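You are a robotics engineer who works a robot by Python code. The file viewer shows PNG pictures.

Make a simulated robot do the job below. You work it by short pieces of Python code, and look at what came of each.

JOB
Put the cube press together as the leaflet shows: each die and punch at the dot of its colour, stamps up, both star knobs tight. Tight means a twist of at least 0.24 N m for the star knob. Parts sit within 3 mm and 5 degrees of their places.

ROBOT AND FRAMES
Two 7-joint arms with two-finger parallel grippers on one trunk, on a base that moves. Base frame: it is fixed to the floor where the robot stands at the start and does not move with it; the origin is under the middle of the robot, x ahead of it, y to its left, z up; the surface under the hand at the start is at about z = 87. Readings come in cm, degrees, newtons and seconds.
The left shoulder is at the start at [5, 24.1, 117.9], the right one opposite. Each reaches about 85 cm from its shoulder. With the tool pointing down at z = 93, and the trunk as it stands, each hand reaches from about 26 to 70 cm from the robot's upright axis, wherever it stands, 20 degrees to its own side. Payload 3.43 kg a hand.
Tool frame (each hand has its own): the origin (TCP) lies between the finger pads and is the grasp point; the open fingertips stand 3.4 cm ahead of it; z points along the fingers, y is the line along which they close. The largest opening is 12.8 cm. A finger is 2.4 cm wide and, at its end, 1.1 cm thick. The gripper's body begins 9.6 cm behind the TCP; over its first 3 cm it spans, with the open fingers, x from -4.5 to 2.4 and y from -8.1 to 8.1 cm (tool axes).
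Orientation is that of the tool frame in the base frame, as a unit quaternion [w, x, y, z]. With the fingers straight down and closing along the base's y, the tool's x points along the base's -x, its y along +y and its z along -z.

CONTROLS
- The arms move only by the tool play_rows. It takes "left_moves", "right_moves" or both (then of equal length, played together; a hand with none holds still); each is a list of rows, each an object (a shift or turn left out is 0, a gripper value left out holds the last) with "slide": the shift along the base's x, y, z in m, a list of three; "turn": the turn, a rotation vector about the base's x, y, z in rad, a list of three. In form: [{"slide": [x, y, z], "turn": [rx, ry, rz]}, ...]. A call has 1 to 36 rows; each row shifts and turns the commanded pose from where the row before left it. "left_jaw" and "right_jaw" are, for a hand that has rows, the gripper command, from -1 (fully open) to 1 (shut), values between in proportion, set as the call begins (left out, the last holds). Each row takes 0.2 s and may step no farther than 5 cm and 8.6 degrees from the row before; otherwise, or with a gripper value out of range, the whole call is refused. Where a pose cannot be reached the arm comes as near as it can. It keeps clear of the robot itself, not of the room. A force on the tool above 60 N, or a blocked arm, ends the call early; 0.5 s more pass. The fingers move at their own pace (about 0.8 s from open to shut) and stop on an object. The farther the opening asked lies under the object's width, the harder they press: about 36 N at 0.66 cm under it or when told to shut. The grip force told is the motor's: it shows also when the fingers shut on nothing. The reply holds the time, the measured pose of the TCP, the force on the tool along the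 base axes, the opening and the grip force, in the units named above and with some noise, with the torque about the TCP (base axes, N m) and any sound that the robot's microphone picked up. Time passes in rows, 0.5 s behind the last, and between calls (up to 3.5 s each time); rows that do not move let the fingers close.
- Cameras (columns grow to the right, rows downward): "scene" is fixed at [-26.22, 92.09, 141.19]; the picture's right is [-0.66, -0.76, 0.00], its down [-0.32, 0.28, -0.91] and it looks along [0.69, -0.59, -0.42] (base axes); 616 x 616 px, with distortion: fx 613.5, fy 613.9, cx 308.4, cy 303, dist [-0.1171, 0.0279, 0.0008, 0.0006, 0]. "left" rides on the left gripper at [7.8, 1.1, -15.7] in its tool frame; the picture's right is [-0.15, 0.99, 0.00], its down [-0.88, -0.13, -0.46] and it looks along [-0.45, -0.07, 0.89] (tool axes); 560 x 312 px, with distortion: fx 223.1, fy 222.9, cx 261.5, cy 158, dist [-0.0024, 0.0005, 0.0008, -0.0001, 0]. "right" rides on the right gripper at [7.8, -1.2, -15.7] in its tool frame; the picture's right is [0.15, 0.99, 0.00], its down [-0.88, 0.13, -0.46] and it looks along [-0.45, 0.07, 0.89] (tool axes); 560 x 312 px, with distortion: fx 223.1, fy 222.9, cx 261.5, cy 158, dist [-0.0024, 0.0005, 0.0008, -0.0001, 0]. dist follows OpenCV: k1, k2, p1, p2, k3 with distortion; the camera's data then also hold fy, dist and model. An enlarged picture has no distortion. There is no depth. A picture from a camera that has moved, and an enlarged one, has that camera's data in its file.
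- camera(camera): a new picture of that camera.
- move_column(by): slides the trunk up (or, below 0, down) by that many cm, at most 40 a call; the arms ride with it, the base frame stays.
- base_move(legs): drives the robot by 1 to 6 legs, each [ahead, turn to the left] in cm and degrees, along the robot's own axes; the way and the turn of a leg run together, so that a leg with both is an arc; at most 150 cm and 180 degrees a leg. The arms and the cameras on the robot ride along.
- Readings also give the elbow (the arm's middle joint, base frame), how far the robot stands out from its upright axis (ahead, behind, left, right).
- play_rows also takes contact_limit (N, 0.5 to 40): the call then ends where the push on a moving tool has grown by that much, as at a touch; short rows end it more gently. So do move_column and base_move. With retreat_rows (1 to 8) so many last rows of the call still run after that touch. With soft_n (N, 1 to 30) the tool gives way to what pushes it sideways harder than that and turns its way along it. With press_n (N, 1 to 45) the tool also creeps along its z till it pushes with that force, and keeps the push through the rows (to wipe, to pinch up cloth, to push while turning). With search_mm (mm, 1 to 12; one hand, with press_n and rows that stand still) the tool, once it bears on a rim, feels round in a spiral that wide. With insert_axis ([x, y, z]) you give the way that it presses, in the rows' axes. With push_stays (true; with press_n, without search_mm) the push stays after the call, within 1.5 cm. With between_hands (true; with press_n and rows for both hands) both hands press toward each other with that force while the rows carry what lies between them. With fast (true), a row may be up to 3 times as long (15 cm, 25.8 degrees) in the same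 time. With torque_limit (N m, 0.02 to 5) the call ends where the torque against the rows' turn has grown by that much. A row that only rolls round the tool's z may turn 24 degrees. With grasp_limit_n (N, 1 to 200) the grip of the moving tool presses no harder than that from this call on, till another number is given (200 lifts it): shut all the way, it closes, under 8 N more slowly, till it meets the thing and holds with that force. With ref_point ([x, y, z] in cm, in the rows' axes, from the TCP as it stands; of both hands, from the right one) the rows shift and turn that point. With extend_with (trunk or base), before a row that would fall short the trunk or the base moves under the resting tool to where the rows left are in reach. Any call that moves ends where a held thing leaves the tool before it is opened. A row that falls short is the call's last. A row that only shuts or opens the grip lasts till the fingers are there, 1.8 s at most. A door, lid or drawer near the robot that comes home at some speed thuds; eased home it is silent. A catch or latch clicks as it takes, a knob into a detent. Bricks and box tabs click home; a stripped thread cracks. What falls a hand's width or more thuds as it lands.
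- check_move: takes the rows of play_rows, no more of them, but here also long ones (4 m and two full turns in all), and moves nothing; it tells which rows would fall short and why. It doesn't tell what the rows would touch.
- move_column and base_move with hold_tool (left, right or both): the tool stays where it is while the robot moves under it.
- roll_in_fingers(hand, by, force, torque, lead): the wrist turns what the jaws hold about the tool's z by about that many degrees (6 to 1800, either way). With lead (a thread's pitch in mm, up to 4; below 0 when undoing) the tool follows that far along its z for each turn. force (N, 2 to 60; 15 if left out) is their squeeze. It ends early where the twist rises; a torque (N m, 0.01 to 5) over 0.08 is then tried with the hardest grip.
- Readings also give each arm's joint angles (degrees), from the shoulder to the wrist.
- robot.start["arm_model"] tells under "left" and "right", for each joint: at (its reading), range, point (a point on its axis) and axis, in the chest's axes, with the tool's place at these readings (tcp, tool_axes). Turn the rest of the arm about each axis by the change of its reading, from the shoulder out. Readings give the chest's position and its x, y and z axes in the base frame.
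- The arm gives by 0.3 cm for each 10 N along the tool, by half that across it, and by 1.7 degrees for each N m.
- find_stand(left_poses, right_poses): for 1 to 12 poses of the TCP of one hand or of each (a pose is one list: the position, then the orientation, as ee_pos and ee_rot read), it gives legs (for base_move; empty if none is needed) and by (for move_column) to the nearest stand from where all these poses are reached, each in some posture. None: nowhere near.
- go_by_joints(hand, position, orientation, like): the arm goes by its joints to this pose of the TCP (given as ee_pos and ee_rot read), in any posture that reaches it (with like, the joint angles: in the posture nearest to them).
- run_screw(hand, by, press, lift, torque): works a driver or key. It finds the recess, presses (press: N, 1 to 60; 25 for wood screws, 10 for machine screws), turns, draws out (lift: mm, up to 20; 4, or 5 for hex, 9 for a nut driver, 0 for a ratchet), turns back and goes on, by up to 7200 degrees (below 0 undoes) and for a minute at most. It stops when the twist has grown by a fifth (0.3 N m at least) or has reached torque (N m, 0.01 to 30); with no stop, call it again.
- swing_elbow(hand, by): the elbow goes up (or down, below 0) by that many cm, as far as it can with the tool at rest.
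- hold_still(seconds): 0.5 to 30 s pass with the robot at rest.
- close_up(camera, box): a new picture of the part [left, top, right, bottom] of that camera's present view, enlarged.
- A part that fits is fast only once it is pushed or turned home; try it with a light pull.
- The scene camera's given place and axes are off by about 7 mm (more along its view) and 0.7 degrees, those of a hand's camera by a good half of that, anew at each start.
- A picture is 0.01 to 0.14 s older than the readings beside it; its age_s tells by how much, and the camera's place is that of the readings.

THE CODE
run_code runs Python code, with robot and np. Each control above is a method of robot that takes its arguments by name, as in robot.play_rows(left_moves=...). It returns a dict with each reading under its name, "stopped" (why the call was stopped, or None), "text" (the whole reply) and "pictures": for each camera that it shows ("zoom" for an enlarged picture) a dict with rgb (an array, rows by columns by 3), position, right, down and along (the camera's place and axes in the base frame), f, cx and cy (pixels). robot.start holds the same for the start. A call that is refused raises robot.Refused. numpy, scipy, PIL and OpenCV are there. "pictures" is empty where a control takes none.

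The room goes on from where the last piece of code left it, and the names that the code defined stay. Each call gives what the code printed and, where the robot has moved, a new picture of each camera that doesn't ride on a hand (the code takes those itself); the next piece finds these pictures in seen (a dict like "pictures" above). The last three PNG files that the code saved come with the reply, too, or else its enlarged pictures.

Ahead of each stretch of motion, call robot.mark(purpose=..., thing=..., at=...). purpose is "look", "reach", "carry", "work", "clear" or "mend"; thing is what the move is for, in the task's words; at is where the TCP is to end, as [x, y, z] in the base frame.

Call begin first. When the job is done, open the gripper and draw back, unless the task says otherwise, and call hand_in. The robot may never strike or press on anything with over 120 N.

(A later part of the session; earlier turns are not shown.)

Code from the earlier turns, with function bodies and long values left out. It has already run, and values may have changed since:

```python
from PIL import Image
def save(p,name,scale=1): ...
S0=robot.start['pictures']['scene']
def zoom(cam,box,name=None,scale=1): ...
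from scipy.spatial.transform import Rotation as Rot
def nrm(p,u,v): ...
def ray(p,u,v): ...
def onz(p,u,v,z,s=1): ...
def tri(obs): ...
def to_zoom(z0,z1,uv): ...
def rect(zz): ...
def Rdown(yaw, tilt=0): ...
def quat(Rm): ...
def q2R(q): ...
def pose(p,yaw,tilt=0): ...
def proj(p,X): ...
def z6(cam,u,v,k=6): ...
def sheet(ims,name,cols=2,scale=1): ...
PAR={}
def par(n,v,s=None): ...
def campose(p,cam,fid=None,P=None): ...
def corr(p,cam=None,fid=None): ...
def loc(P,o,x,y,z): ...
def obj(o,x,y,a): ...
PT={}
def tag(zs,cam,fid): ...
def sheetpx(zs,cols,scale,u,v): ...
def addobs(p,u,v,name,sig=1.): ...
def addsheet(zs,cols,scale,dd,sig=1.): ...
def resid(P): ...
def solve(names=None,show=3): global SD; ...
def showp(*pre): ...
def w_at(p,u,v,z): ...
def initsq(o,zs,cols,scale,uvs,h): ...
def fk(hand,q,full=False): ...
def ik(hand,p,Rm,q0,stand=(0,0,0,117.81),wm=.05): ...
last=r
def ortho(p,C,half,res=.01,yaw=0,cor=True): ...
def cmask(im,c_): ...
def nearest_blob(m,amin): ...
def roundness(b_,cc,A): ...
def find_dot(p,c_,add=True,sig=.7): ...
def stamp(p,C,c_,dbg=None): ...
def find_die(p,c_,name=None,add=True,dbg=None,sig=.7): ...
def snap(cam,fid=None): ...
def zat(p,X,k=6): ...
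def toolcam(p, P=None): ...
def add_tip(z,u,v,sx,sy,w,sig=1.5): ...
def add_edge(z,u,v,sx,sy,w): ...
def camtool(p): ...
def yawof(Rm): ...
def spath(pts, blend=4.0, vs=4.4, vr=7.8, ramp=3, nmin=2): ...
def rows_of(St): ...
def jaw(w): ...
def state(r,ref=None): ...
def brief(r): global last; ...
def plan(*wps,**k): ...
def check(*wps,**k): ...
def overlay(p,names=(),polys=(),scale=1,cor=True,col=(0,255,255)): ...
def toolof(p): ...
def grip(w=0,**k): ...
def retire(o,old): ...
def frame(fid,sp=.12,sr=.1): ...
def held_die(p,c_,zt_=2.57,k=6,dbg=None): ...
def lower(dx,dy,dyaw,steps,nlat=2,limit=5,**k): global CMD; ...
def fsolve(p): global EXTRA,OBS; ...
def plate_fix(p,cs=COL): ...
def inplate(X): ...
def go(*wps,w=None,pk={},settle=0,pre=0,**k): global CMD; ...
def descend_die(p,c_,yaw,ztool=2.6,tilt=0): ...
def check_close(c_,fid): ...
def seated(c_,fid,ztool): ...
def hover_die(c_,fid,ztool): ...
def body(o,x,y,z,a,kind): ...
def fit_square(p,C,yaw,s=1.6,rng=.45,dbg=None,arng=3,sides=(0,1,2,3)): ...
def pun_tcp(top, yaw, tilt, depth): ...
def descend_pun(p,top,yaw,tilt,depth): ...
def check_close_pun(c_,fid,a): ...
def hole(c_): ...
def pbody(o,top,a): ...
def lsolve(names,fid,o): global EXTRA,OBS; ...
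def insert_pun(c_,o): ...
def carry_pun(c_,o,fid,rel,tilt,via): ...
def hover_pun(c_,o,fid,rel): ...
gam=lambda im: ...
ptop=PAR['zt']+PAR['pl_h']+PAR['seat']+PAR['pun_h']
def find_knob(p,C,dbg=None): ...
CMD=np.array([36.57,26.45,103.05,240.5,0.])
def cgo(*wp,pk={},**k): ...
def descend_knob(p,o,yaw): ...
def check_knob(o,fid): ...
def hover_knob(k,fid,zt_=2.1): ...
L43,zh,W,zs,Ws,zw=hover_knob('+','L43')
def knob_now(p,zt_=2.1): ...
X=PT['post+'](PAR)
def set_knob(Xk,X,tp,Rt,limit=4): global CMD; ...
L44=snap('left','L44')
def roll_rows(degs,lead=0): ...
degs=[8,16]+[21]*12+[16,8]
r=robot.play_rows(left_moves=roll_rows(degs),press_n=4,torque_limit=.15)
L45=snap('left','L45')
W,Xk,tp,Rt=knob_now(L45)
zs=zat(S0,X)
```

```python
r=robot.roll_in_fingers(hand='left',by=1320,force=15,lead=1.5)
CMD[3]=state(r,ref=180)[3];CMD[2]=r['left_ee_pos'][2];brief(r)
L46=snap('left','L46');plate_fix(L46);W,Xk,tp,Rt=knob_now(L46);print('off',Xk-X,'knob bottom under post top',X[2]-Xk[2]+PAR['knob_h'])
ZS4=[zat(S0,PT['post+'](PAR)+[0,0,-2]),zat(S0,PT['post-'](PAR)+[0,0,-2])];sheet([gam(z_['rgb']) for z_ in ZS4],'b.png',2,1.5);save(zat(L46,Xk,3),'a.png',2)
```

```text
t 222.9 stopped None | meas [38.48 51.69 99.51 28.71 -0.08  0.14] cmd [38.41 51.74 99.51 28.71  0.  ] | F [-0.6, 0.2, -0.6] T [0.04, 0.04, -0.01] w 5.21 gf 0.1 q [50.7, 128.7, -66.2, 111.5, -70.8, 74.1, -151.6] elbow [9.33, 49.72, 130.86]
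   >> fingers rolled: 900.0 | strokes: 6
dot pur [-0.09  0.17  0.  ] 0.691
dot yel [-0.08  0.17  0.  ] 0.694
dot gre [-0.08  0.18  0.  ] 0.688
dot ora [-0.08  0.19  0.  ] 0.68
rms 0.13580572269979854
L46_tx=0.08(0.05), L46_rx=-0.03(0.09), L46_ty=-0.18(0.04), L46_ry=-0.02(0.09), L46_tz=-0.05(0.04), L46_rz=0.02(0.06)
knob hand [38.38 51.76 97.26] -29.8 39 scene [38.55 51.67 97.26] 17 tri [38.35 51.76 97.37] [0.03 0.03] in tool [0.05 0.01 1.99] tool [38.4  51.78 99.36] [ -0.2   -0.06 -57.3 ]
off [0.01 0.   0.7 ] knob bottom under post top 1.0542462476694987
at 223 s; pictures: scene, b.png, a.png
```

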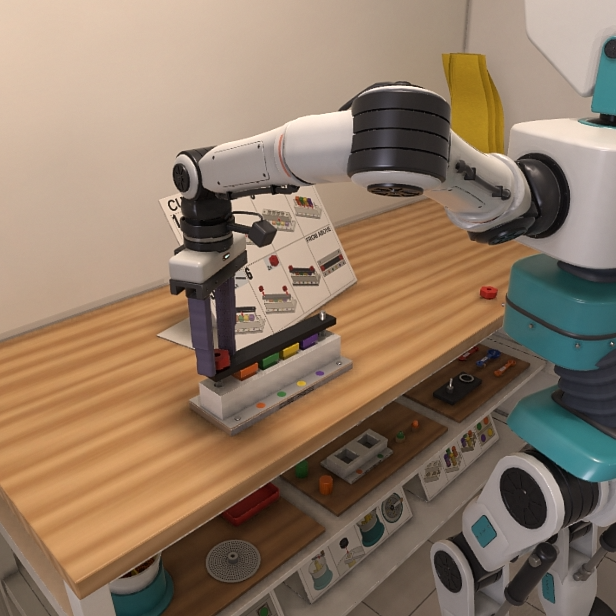

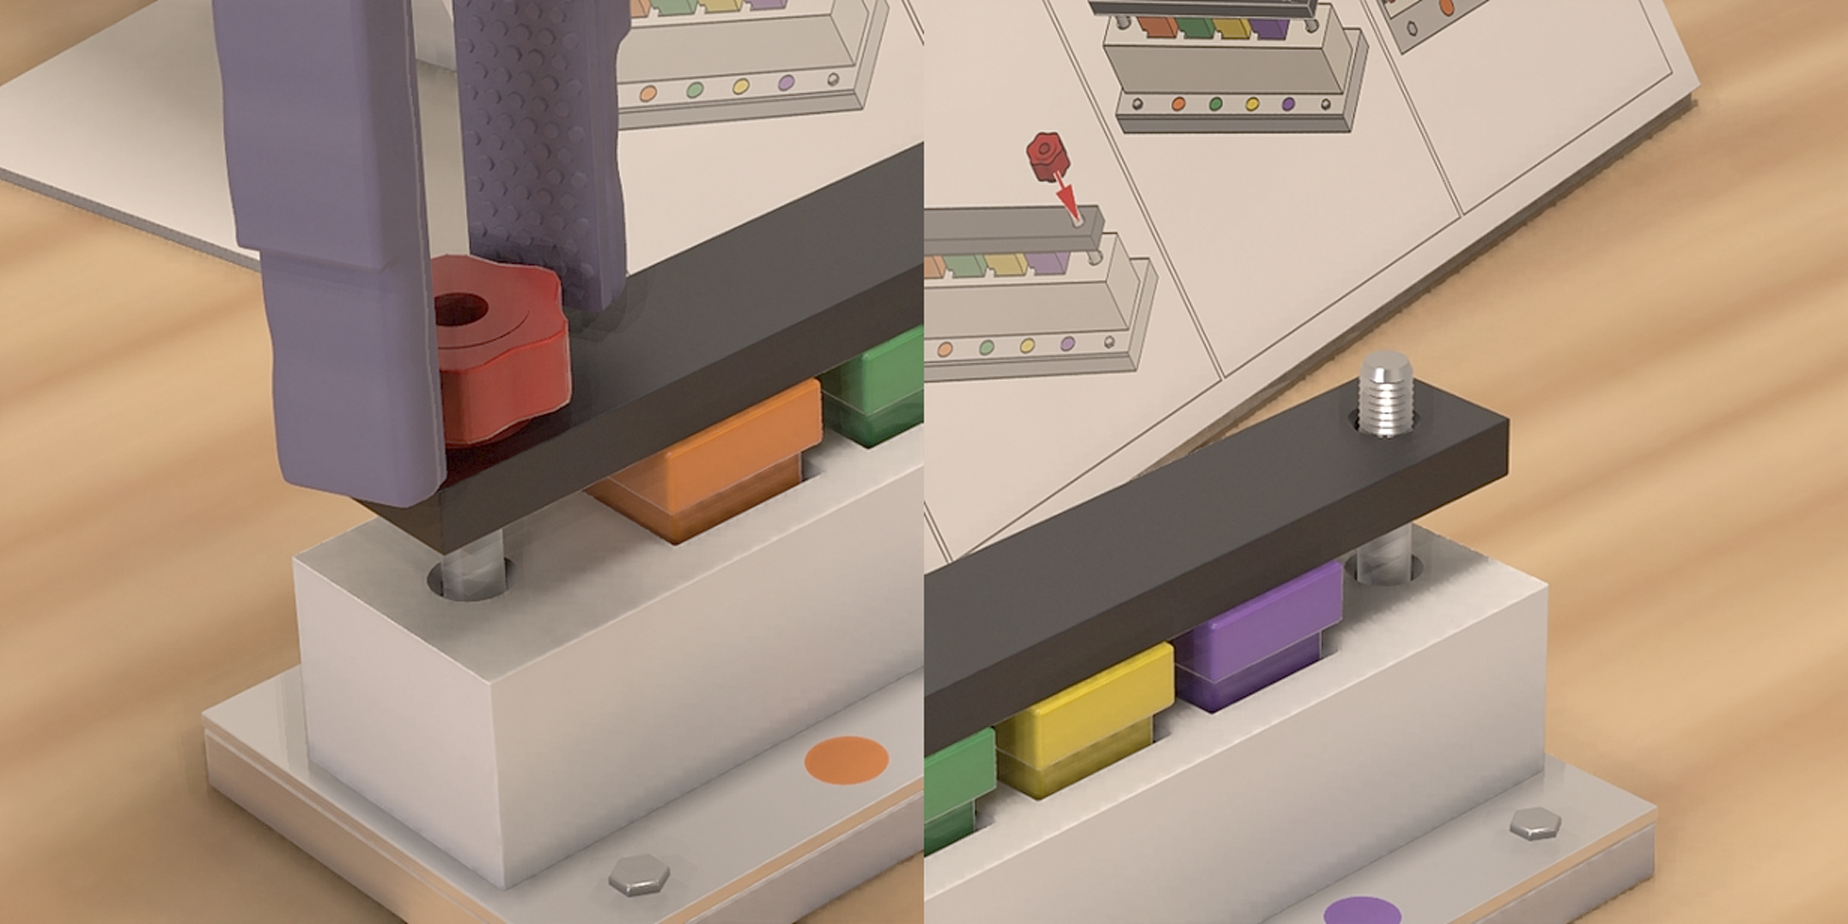

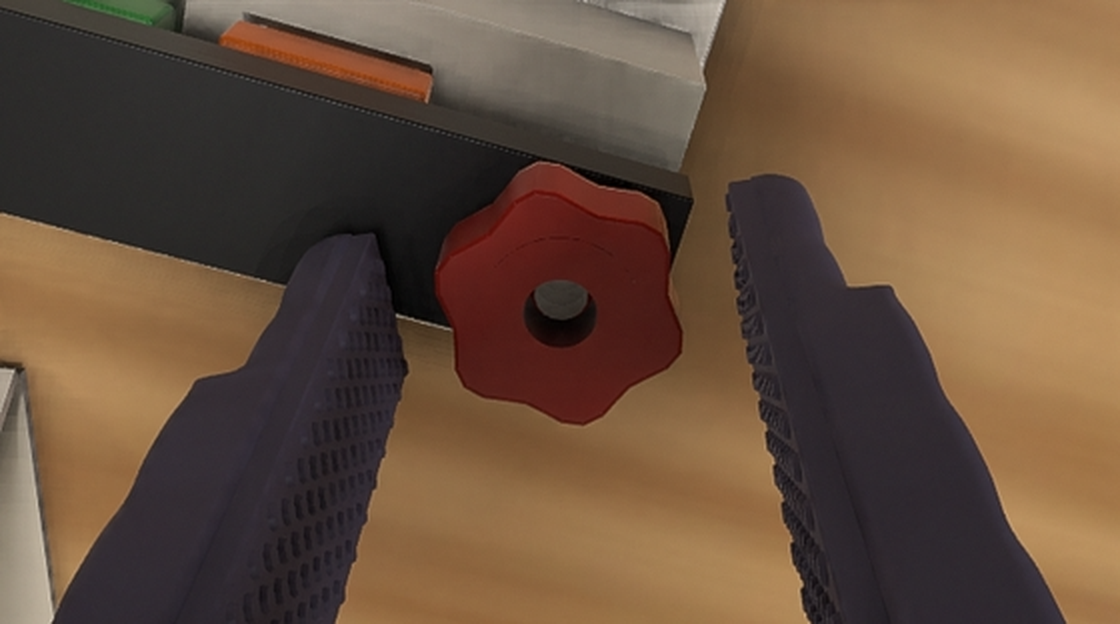

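```python
def knob_z(k):
    X=PT['post'+k](PAR);z_=X[2]+.7
    for it in range(2):
        C=np.r_[X[:2],z_];zs=zat(S0,C);Ws,a2,s2=find_knob(zs,C);o,dd=ray(corr(zs),*proj(corr(zs),Ws)[0]);t=((X[:2]-o[:2])@dd[:2])/(dd[:2]@dd[:2]);z_=(o+t*dd)[2]
    return z_,s2
BARTOP=ptop+PAR['bar_h']
def ease(total,vmax):
    n=int(np.ceil(abs(total)/vmax+1.4));v=np.ones(n);v[[0,-1]]=.35;v[[1,-2]]=np.minimum(v[[1,-2]],.75) if n>3 else v[[1,-2]];v=v/v.sum()*total
    return v.tolist() if abs(v).max()<=23.8 else ease(total,vmax*.95)
def wind(deg,dz=0):
    r=robot.play_rows(left_moves=roll_rows(ease(-deg,23)));CMD[3]+=deg;brief(r);return r
o,dd=ray(corr(ZS4[0]),461/1.5,308/1.5);t=((X[:2]-o[:2])@dd[:2])/(dd[:2]@dd[:2]);print('knob top',(o+t*dd),'gap',(o+t*dd)[2]-PAR['knob_h']-BARTOP)
r=wind(301);r=grip()
r=robot.play_rows(left_moves=roll_rows(ease(300,21)),press_n=3,torque_limit=.15);brief(r);CMD[3]=state(r,ref=CMD[3]-200)[3]
L47=snap('left','L47');plate_fix(L47);W,Xk,tp,Rt=knob_now(L47);print('gap',Xk[2]-PAR['knob_h']-BARTOP)
ZS4=[zat(S0,PT['post+'](PAR)+[0,0,-2]),zat(S0,PT['post-'](PAR)+[0,0,-2])];sheet([gam(z_['rgb']) for z_ in ZS4],'b.png',2,1.5);save(zat(L47,Xk,3),'a.png',2)
```

```text
knob top [38.29 51.68 97.39] gap 0.2786164400531135
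t 226.5 stopped None | meas [ 38.28  51.76  99.54 329.73  -0.     0.  ] cmd [ 38.41  51.74  99.51 329.71   0.  ] | F [0.2, -0.1, -0.5] T [-0.01, 0.0, 0.01] w 5.21 gf 0.0 q [19.6, 140.1, -61.2, 111.8, -47.8, 52.3, 135.2] elbow [14.54, 44.28, 140.3]
   >> left joints allow a turn about the tool's z of: [320.0, -50.0]
t 227.6 stopped None | meas [ 38.32  51.81  99.55 329.87   0.02   0.36] cmd [ 38.41  51.74  99.51 329.71   0.  ] | F [0.3, -0.2, 0.6] T [-0.03, 0.05, 0.03] w 3.36 gf 35.7 q [19.5, 140.1, -61.2, 111.8, -47.7, 52.2, 135.4] elbow [14.89, 43.97, 140.39]
   >> left joints allow a turn about the tool's z of: [320.0, -50.0]
t 231.3 stopped None | meas [ 38.24  51.8   99.47 389.66   0.03   0.11] cmd [ 38.41  51.74  99.51 329.71   0.  ] | F [1.7, -0.8, 2.8] T [0.0, 0.0, 0.08] w 3.36 gf 35.9 q [59.7, 126.4, -69.2, 111.6, -75.4, 79.9, -148.6] elbow [8.65, 50.65, 127.64]
   >> left joints allow a turn about the tool's z of: [20.0, -350.0]
dot pur [-0.06  0.03  0.  ] 0.691
dot yel [-0.05  0.04  0.  ] 0.694
dot gre [-0.05  0.05  0.  ] 0.687
dot ora [-0.03  0.06  0.  ] 0.682
rms 0.2753920147546592
L47_tx=0.04(0.04), L47_rx=-0.02(0.09), L47_ty=-0.06(0.04), L47_ry=-0.01(0.09), L47_tz=-0.06(0.04), L47_rz=0.09(0.06)
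knob hand [38.37 51.75 97.18] 29.4 32 scene [38.48 51.72 97.18] 8 tri [38.37 51.76 97.23] [0.03 0.03] in tool [-0.01 -0.    2.05] tool [38.37 51.75 99.28] [ -0.16   0.15 -57.3 ]
gap 0.12340268436217627
at 231 s; pictures: scene, b.png, a.png
```

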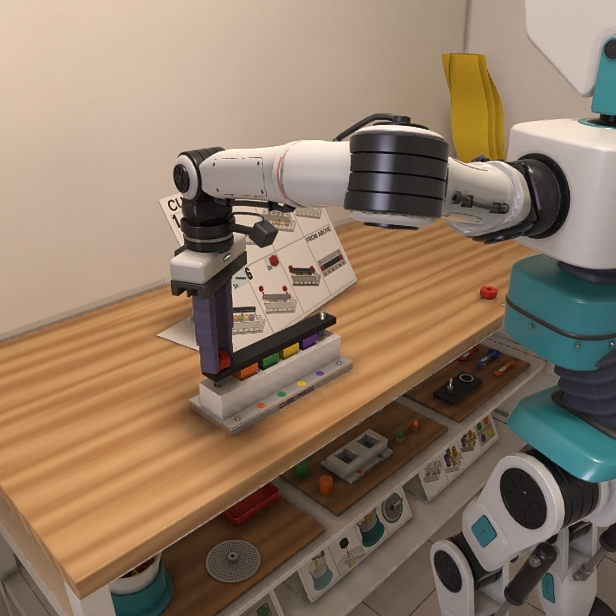

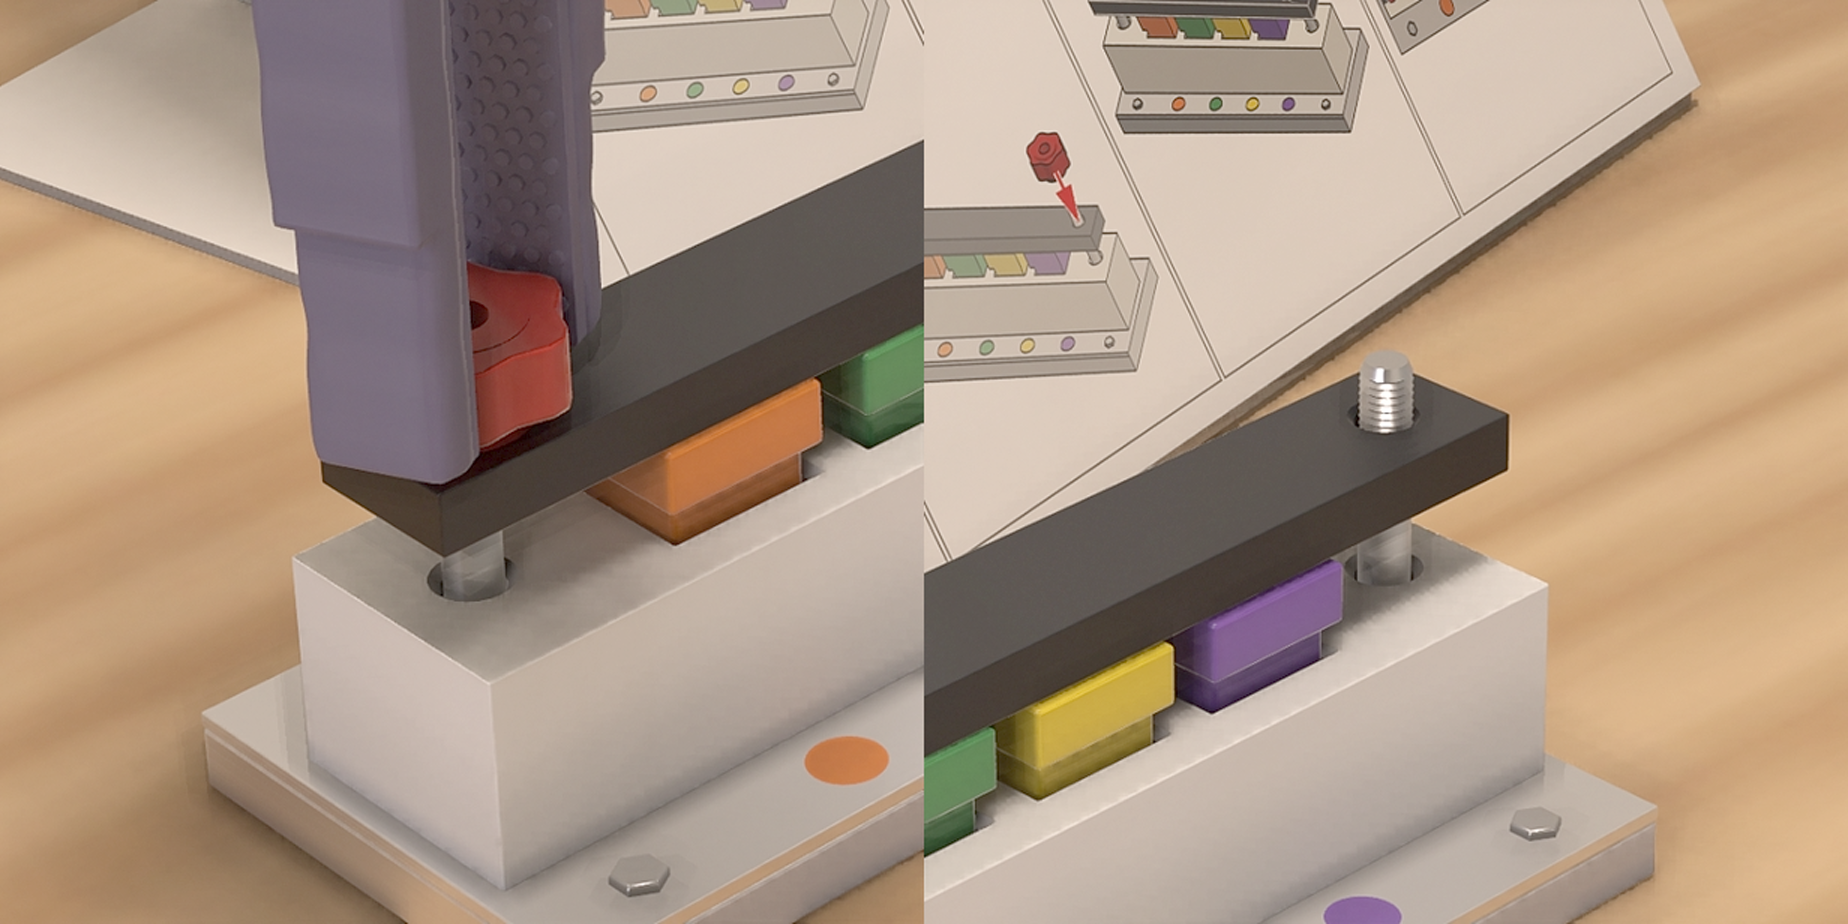

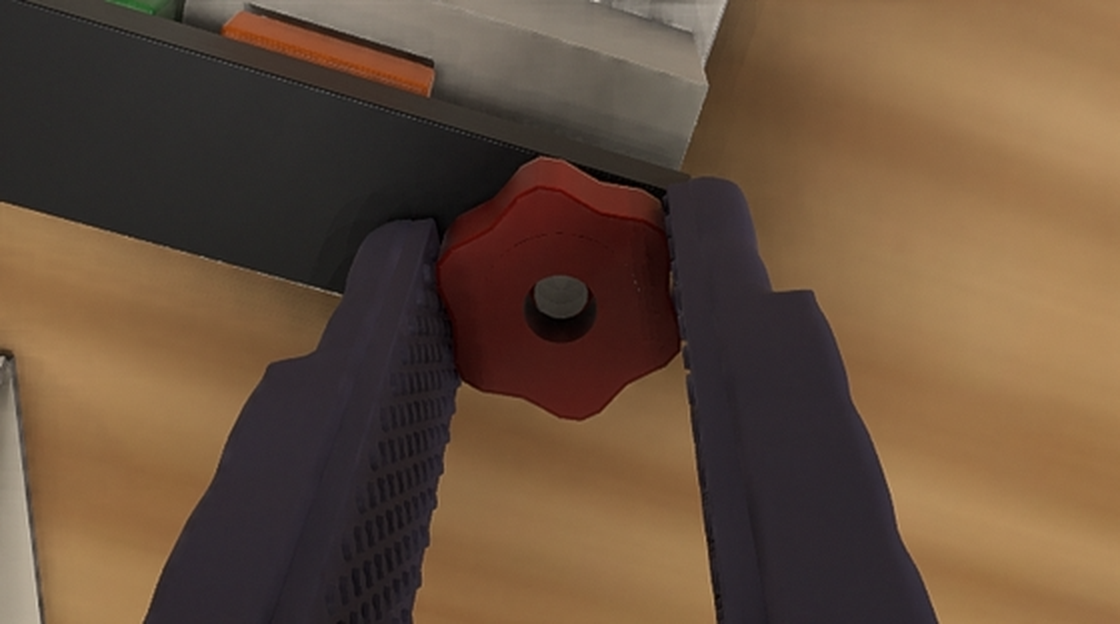

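```python
CMD=np.array([38.38,51.76,99.35,29.7,0.])
K=PT['kB'](PAR)
wp=[(CMD[0],CMD[1],103.5,CMD[3]),(42,22,103.5,98),(K[0]+.4,K[1]+3,101.5,167),(K[0],K[1],95.6,171.5)];pk=dict(blend=[3,10,4])
t_=robot.check_move(left_moves=plan(*wp,**pk)[1])['text'];print(t_);assert 'every row' in t_
robot.mark(purpose='clear',thing='first star knob',at=[CMD[0],CMD[1],103.5])
r=grip(5.8)
robot.mark(purpose='reach',thing='second star knob',at=[K[0],K[1],90.9])
r=go(*wp,pk=pk,settle=1)
L48=snap('left','L48');save(L48,'L.png',2);print(camtool(L48)[0],yawof(camtool(L48)[1]))
dbg=[];z=zat(L48,K,5);W,ang,sc=find_knob(z,K,dbg);print(W-K,ang,sc);sheet(dbg,'c.png',1)
ZS5=[zat(S0,PT['post+'](PAR)+[0,0,-2]),zat(S0,PT['post-'](PAR)+[0,0,-2])];sheet([gam(z_['rgb']) for z_ in ZS5],'b.png',2,1.5);print('knob 1 top',knob_z('+'))
```

```text
every row is in reach
t 232.6 stopped None | meas [38.22 51.82 99.23 29.55  0.17  0.19] cmd [38.38 51.76 99.35 29.7   0.  ] | F [0.0, -0.6, -0.6] T [0.0, 0.02, -0.02] w 5.74 gf 0.1 q [59.7, 126.5, -69.4, 111.7, -75.4, 79.7, -148.8] elbow [8.55, 51.04, 127.73]
   >> left joints allow a turn about the tool's z of: [20.0, -350.0]
t 237.5 stopped None | meas [ 36.22 -14.13  95.39 171.74   0.1    0.24] cmd [ 36.27 -14.15  95.6  171.5    0.  ] | F [-0.5, -0.6, 0.4] T [-0.03, -0.04, -0.03] w 5.74 gf 0.0 q [88.9, 4.0, -88.4, 102.5, -90.7, 91.5, 104.8] elbow [46.08, 14.24, 117.89]
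   >> left joints allow a turn about the tool's z of: [270.0, -60.0]
[ 36.07 -14.25  95.45] 171.56670157728107
[-0.11  0.08  0.  ] -8.8816718952549 38.184067
knob 1 top (np.float64(97.25367023120137), np.float32(75.26555))
at 237 s; pictures: scene, L.png, c.png, b.png
```

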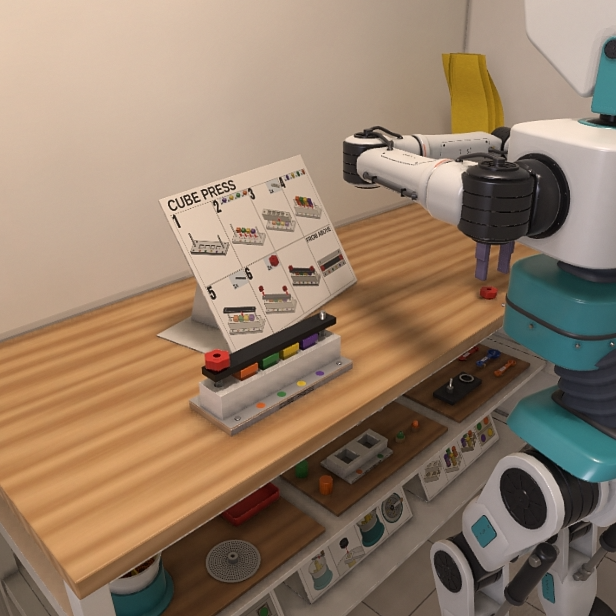

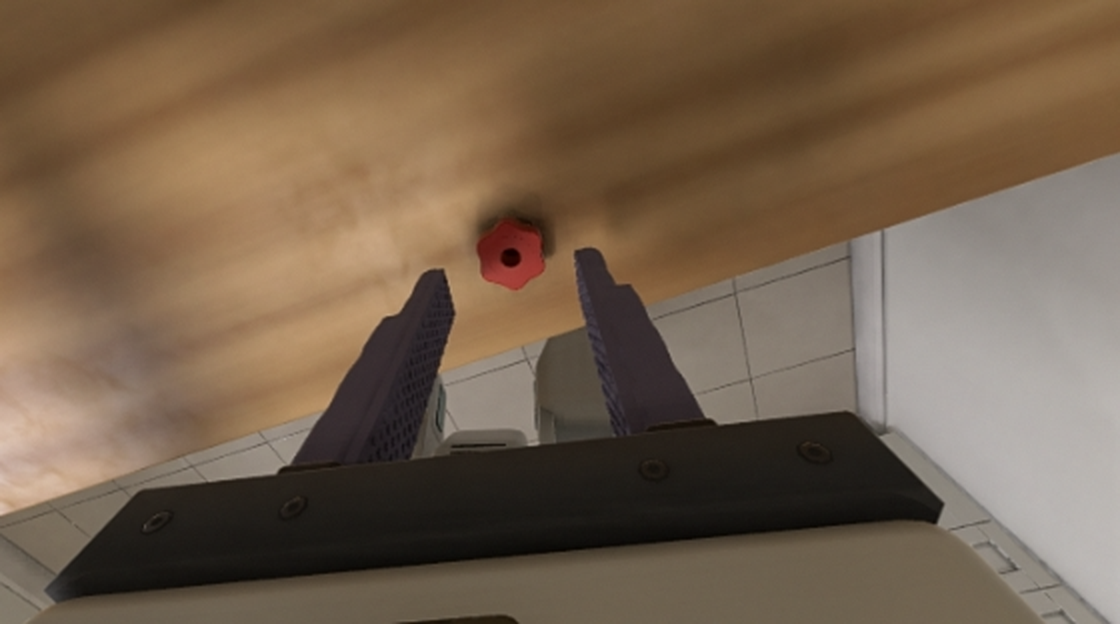

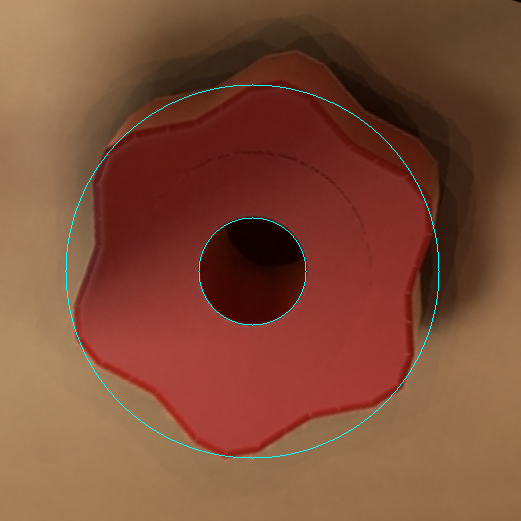

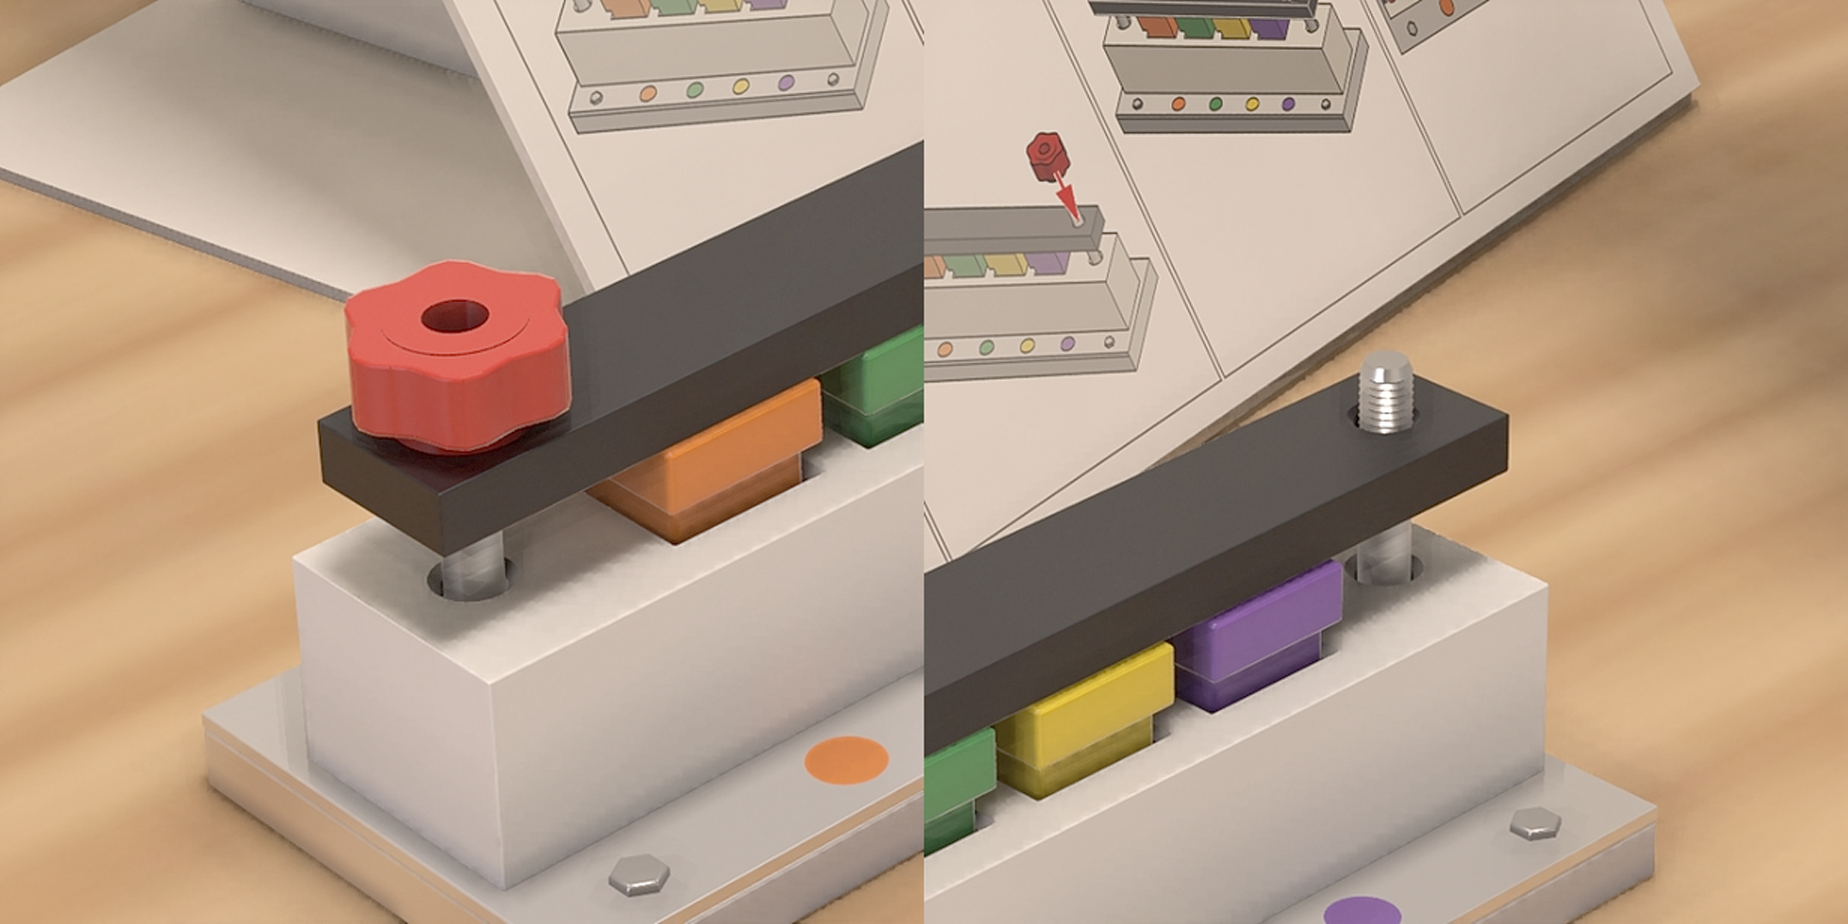

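```python
addobs(z,*proj(corr(z),W)[0],'kB',.8);fsolve(L48)
r=descend_knob(L48,'kB',171.5);rel,sc=check_knob('kB','L49')
if sc>10 and np.linalg.norm(rel[:2])<.25:
    grip();assert 3.2<last['left_gripper_width']<3.55
    X=PT['post-'](PAR)
    robot.mark(purpose='carry',thing='second star knob',at=[X[0],X[1],100.1])
    r=cgo((CMD[0]+.5,CMD[1],102,184),(42,14,104,250),(X[0],X[1],104,296),(X[0],X[1],101.3,296),pk=dict(blend=[7,8,2.3]),settle=2)
    L50,zh,W,zs,Ws,zw=hover_knob('-','L50')
```

```text
rms 0.08903749046137385
L48_tx=0.09(0.06), L48_rx=-0.02(0.10), L48_ty=-0.07(0.04), L48_ry=-0.03(0.10), L48_tz=-0.04(0.12), L48_rz=0.00(0.10)
[ 0.11  0.16 -4.47] -0.0700924250484718
t 238.6 stopped None | meas [ 36.17 -13.93  91.09 171.62   0.1    0.24] cmd [ 36.38 -13.99  91.13 171.43   0.  ] | F [0.3, 0.8, 0.3] T [0.02, -0.01, -0.01] w 5.74 gf 0.1 q [85.0, 4.5, -92.7, 102.5, -95.5, 87.8, 104.4] elbow [45.91, 14.7, 115.88]
   >> left joints allow a turn about the tool's z of: [270.0, -70.0]
[-0.06 -0.01  0.  ] -8.87611976998308 23.829273 in tool [-0.01  0.09  2.36]
t 239.4 stopped None | meas [ 36.16 -13.94  91.08 171.62   0.09   0.35] cmd [ 36.38 -13.99  91.13 171.43   0.  ] | F [-0.2, 0.6, 0.3] T [0.04, -0.01, 0.04] w 3.39 gf 35.7 q [85.0, 4.5, -92.7, 102.5, -95.6, 87.8, 104.4] elbow [45.91, 14.7, 115.88]
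   >> left joints allow a turn about the tool's z of: [270.0, -70.0]
t 243.7 stopped None | meas [ 39.79  30.39 101.06 295.83  -0.16   0.04] cmd [ 39.82  30.22 101.3  296.     0.  ] | F [-0.5, -0.3, -1.0] T [0.01, -0.02, -0.02] w 3.39 gf 35.8 q [91.1, 99.6, -75.9, 137.1, -78.8, 100.6, 168.8] elbow [20.58, 52.44, 119.07]
   >> left joints allow a turn about the tool's z of: [340.0, 0.0]
hand [39.84 30.35 98.74] -5.1006713049026855 25.55728 [0.1 0.  2.1] scene [39.9  30.19 98.74] 11.376884 post [39.82 30.22 96.67] tool [ 39.88  30.26 100.84] [ -0.1    0.12 -57.3 ]
at 244 s; pictures: scene, c.png, b.png, a.png
```

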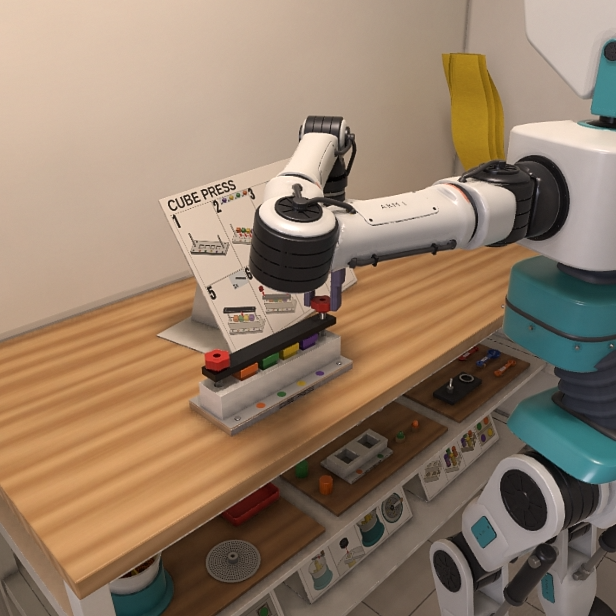

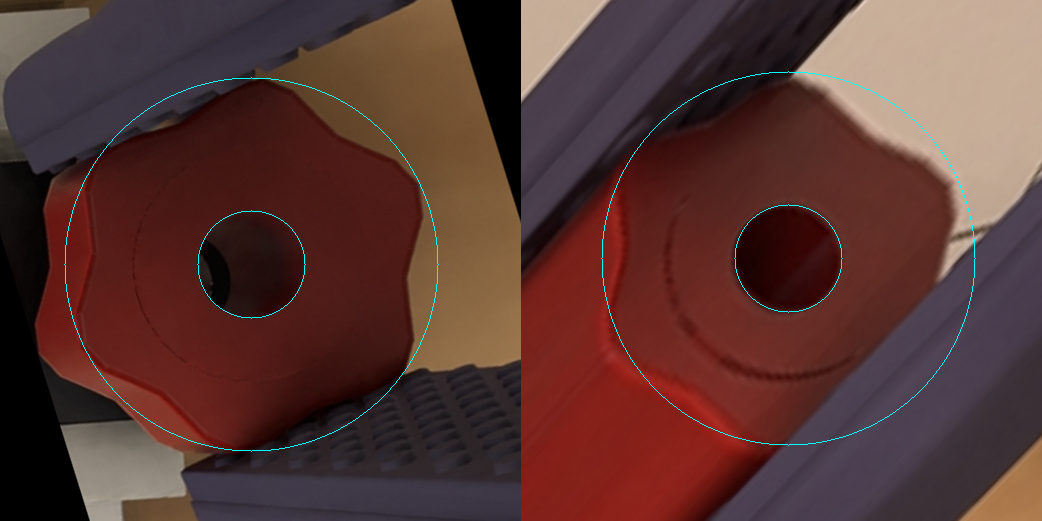

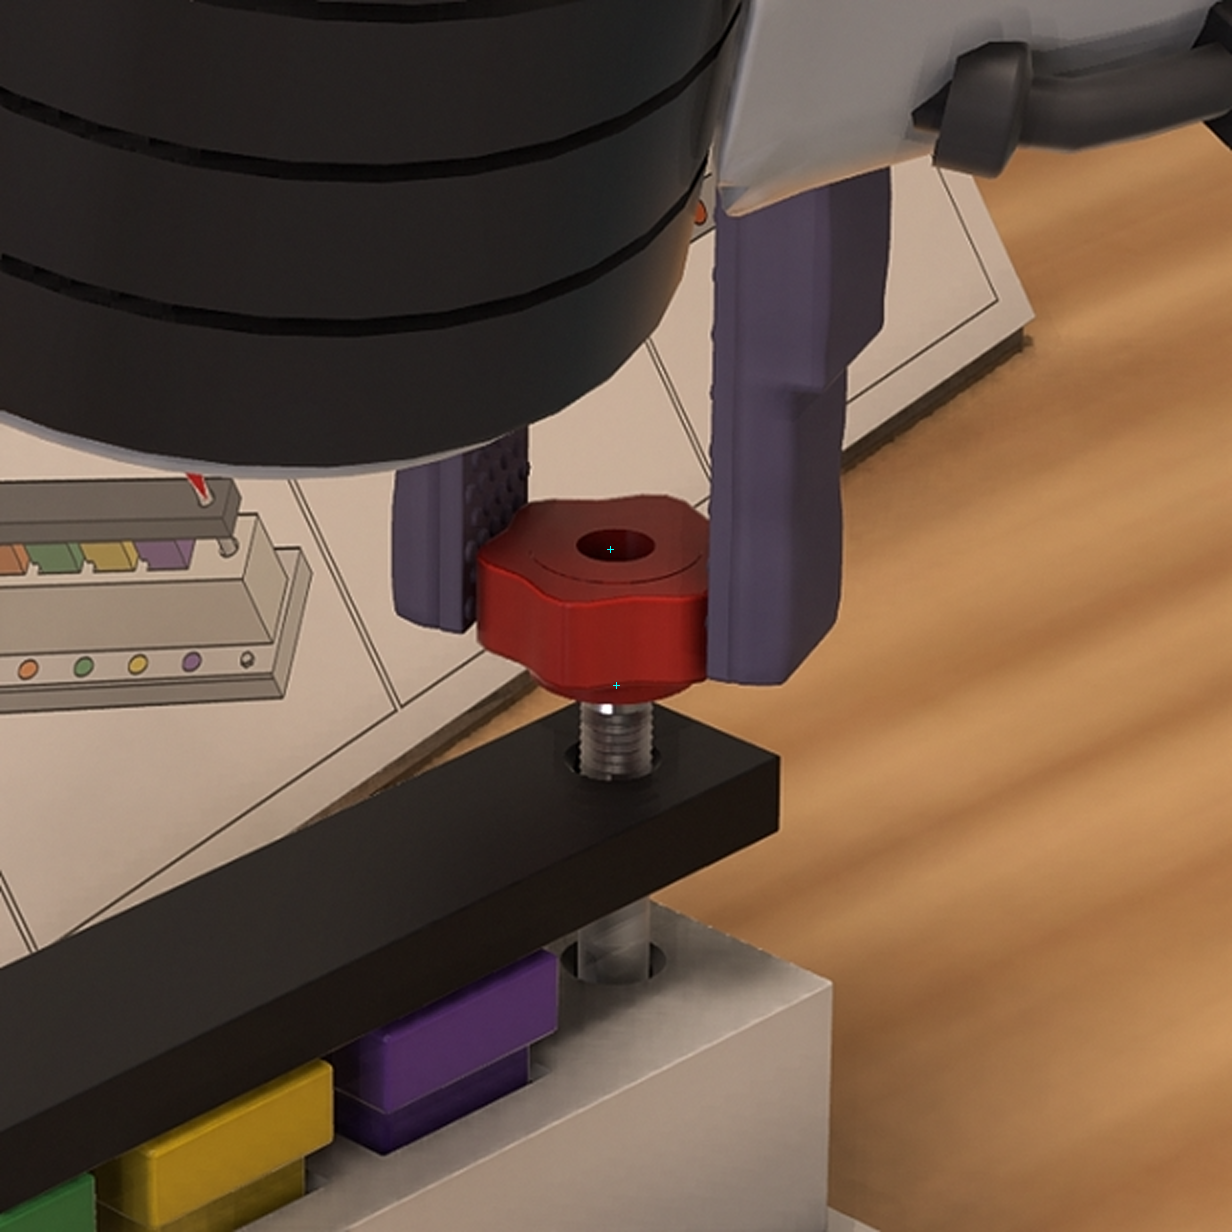

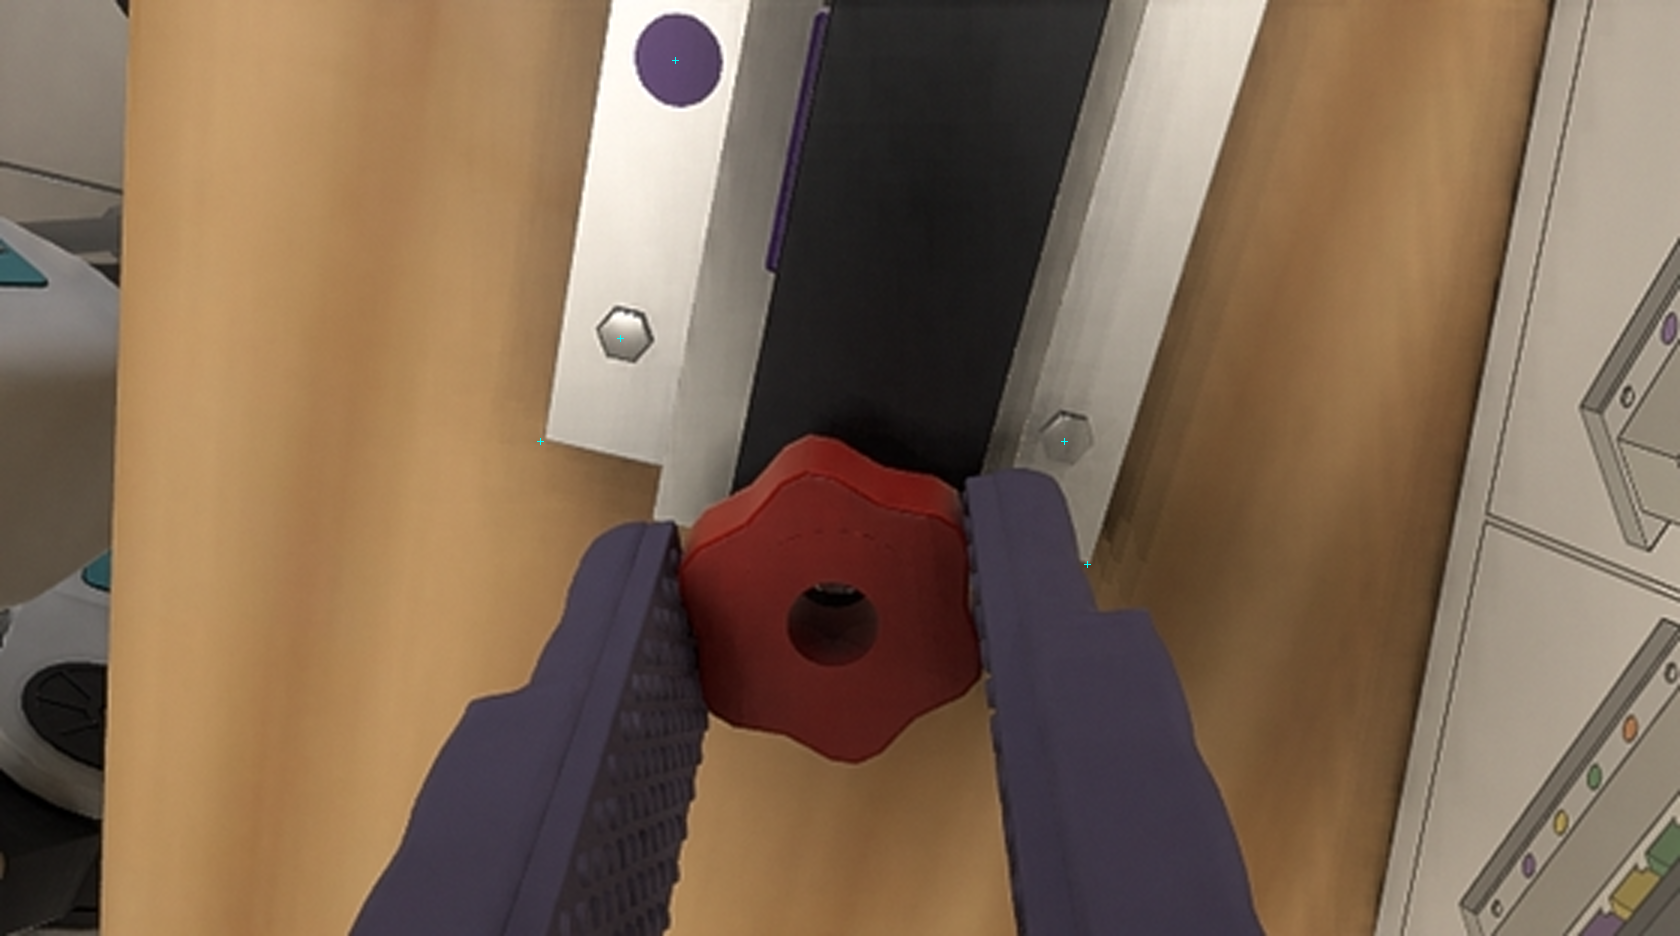

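```python
addsheet([zw],1,3,[('B--',(625,334)),('pl--',(545,438)),('B+-',(1067,437))],.7)
plate_fix(L50)
W,Xk,tp,Rt=knob_now(L50,2.2);print('off',Xk-X)
dl=X-Xk;gap=Xk[2]-PAR['knob_h']-X[2];print(dl,gap);assert np.linalg.norm(dl[:2])<.2
r=lower(dl[0],dl[1],0,[.05,.08,.12,.12,.12,.1,.1,.1,.1,.1,.1],nlat=2,limit=4)
L51=snap('left','L51');plate_fix(L51);W,Xk,tp,Rt=knob_now(L51,2.2);print('off',Xk-X,'knob bottom under post top',X[2]-Xk[2]+PAR['knob_h'])
zs=zat(S0,X);save(zs,'b.png',1.5);save(zat(L51,Xk,4),'a.png',2)
```

```text
dot pur [0.07 0.01 0.  ] 0.674
dot yel [ 0.06 -0.01  0.  ] 0.68
rms 0.5342668231389522
L50_tx=-0.04(0.05), L50_rx=-0.02(0.09), L50_ty=0.01(0.05), L50_ry=0.01(0.09), L50_tz=0.17(0.06), L50_rz=-0.03(0.08)
knob hand [39.8  30.32 98.82] -5.1 25 scene [39.79 30.3  98.82] 12 tri [39.79 30.31 98.81] [0.01 0.01] in tool [ 0.05 -0.01  2.2 ] tool [ 39.83  30.26 101.02] [ -0.11   0.1  -57.3 ]
off [-0.03  0.08  2.15]
[ 0.03 -0.08 -2.15] 0.38965524893609427
t 246.2 stopped None | meas [ 39.87  30.19 100.17 295.83  -0.22   0.13] cmd [ 39.85  30.14 100.21 296.     0.  ] | F [0.5, 1.5, -1.2] T [0.02, -0.04, -0.01] w 3.39 gf 36.3 q [89.9, 99.9, -77.0, 137.7, -80.5, 98.8, 168.8] elbow [20.59, 52.57, 118.61]
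   >> left joints allow a turn about the tool's z of: [340.0, 0.0]
dot pur [ 0.   -0.07  0.  ] 0.678
dot yel [-0.   -0.06  0.  ] 0.685
rms 0.18127388166479896
L51_tx=-0.00(0.05), L51_rx=0.02(0.09), L51_ty=0.05(0.05), L51_ry=-0.00(0.09), L51_tz=-0.01(0.08), L51_rz=-0.02(0.09)
knob hand [39.82 30.23 97.8 ] -5.2 27 scene [39.88 30.16 97.8 ] 11 tri [39.81 30.24 97.84] [0.01 0.01] in tool [ 0.09 -0.02  2.15] tool [ 39.86  30.16 100.  ] [ -0.06   0.28 -57.3 ]
off [-0.01  0.01  1.18] knob bottom under post top 0.5814387205579714
at 246 s; pictures: scene, b.png, a.png
```

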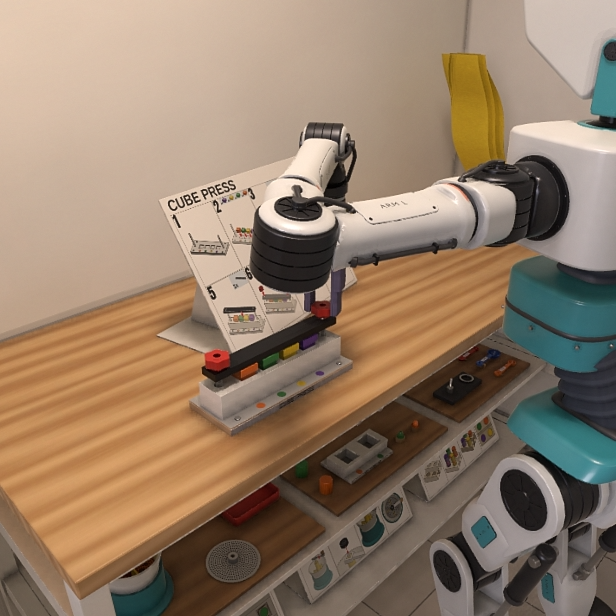

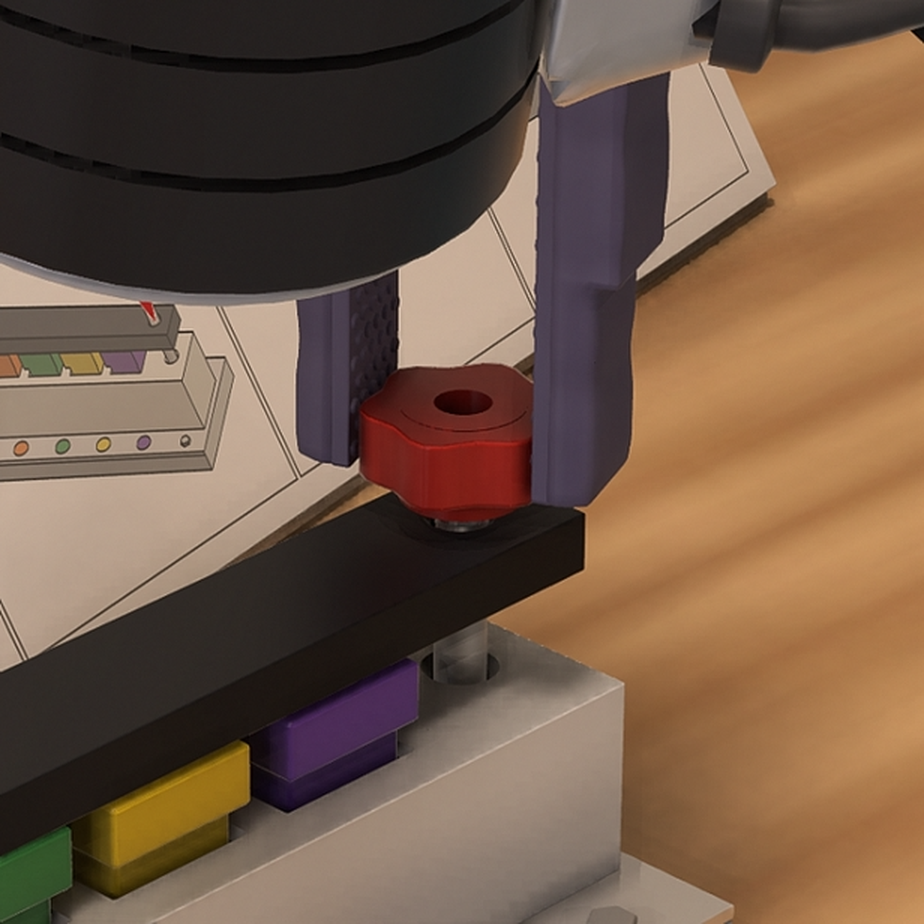

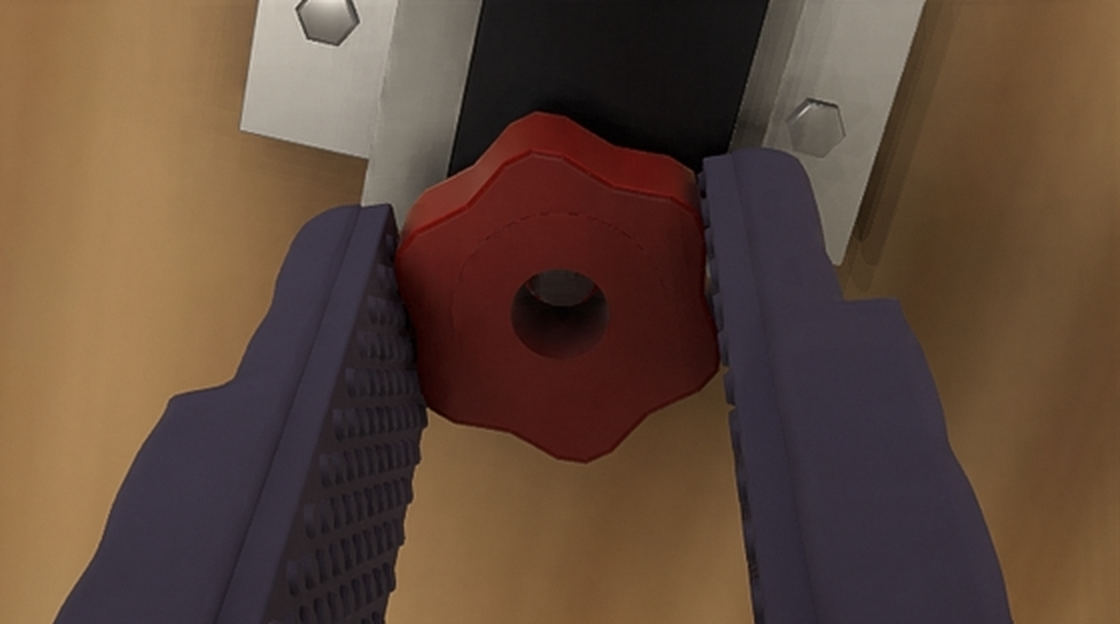

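```python
robot.mark(purpose='work',thing='second star knob',at=[X[0],X[1],99.4])
rp=(Rt@np.array([.06,0,0])).tolist();rp[2]=0.
try: r=robot.play_rows(left_moves=roll_rows(ease(300,21)),press_n=4,torque_limit=.15,ref_point=rp)
except robot.Refused as e:
    print('refused',e);r=robot.play_rows(left_moves=roll_rows(ease(300,21)),press_n=4,torque_limit=.15)
CMD[3]-=300;brief(r)
L52=snap('left','L52');save(L52,'L.png',2);plate_fix(L52);W,Xk,tp,Rt=knob_now(L52,2.17);print('off',Xk-X)
zs=zat(S0,X);save(zs,'b.png',1.5)
```

```text
t 249.9 stopped None | meas [39.76 30.25 99.91 -4.47 -0.23  0.11] cmd [ 39.85  30.14 100.21  -4.     0.  ] | F [0.1, -0.3, 3.1] T [0.03, 0.04, 0.01] w 3.39 gf 36.3 q [79.6, 100.5, -68.0, 137.4, -80.0, 96.7, -132.0] elbow [20.17, 52.33, 119.83]
   >> left joints allow a turn about the tool's z of: [40.0, -300.0]
dot pur [0.06 0.13 0.  ] 0.677
dot yel [0.08 0.13 0.  ] 0.688
dot gre [0.1  0.13 0.  ] 0.688
dot ora [0.12 0.14 0.  ] 0.686
rms 0.3763938972390987
L52_tx=-0.05(0.05), L52_rx=-0.05(0.09), L52_ty=-0.12(0.04), L52_ry=0.02(0.09), L52_tz=0.01(0.04), L52_rz=0.18(0.07)
knob hand [39.78 30.23 97.72] -4.2 40 scene [39.8  30.22 97.72] 15 tri [39.78 30.23 97.73] [0. 0.] in tool [ 0.09 -0.    2.16] tool [39.88 30.23 99.89] [ -0.23   0.07 -57.3 ]
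off [-0.04  0.01  1.06]
at 250 s; pictures: scene, L.png, b.png
```

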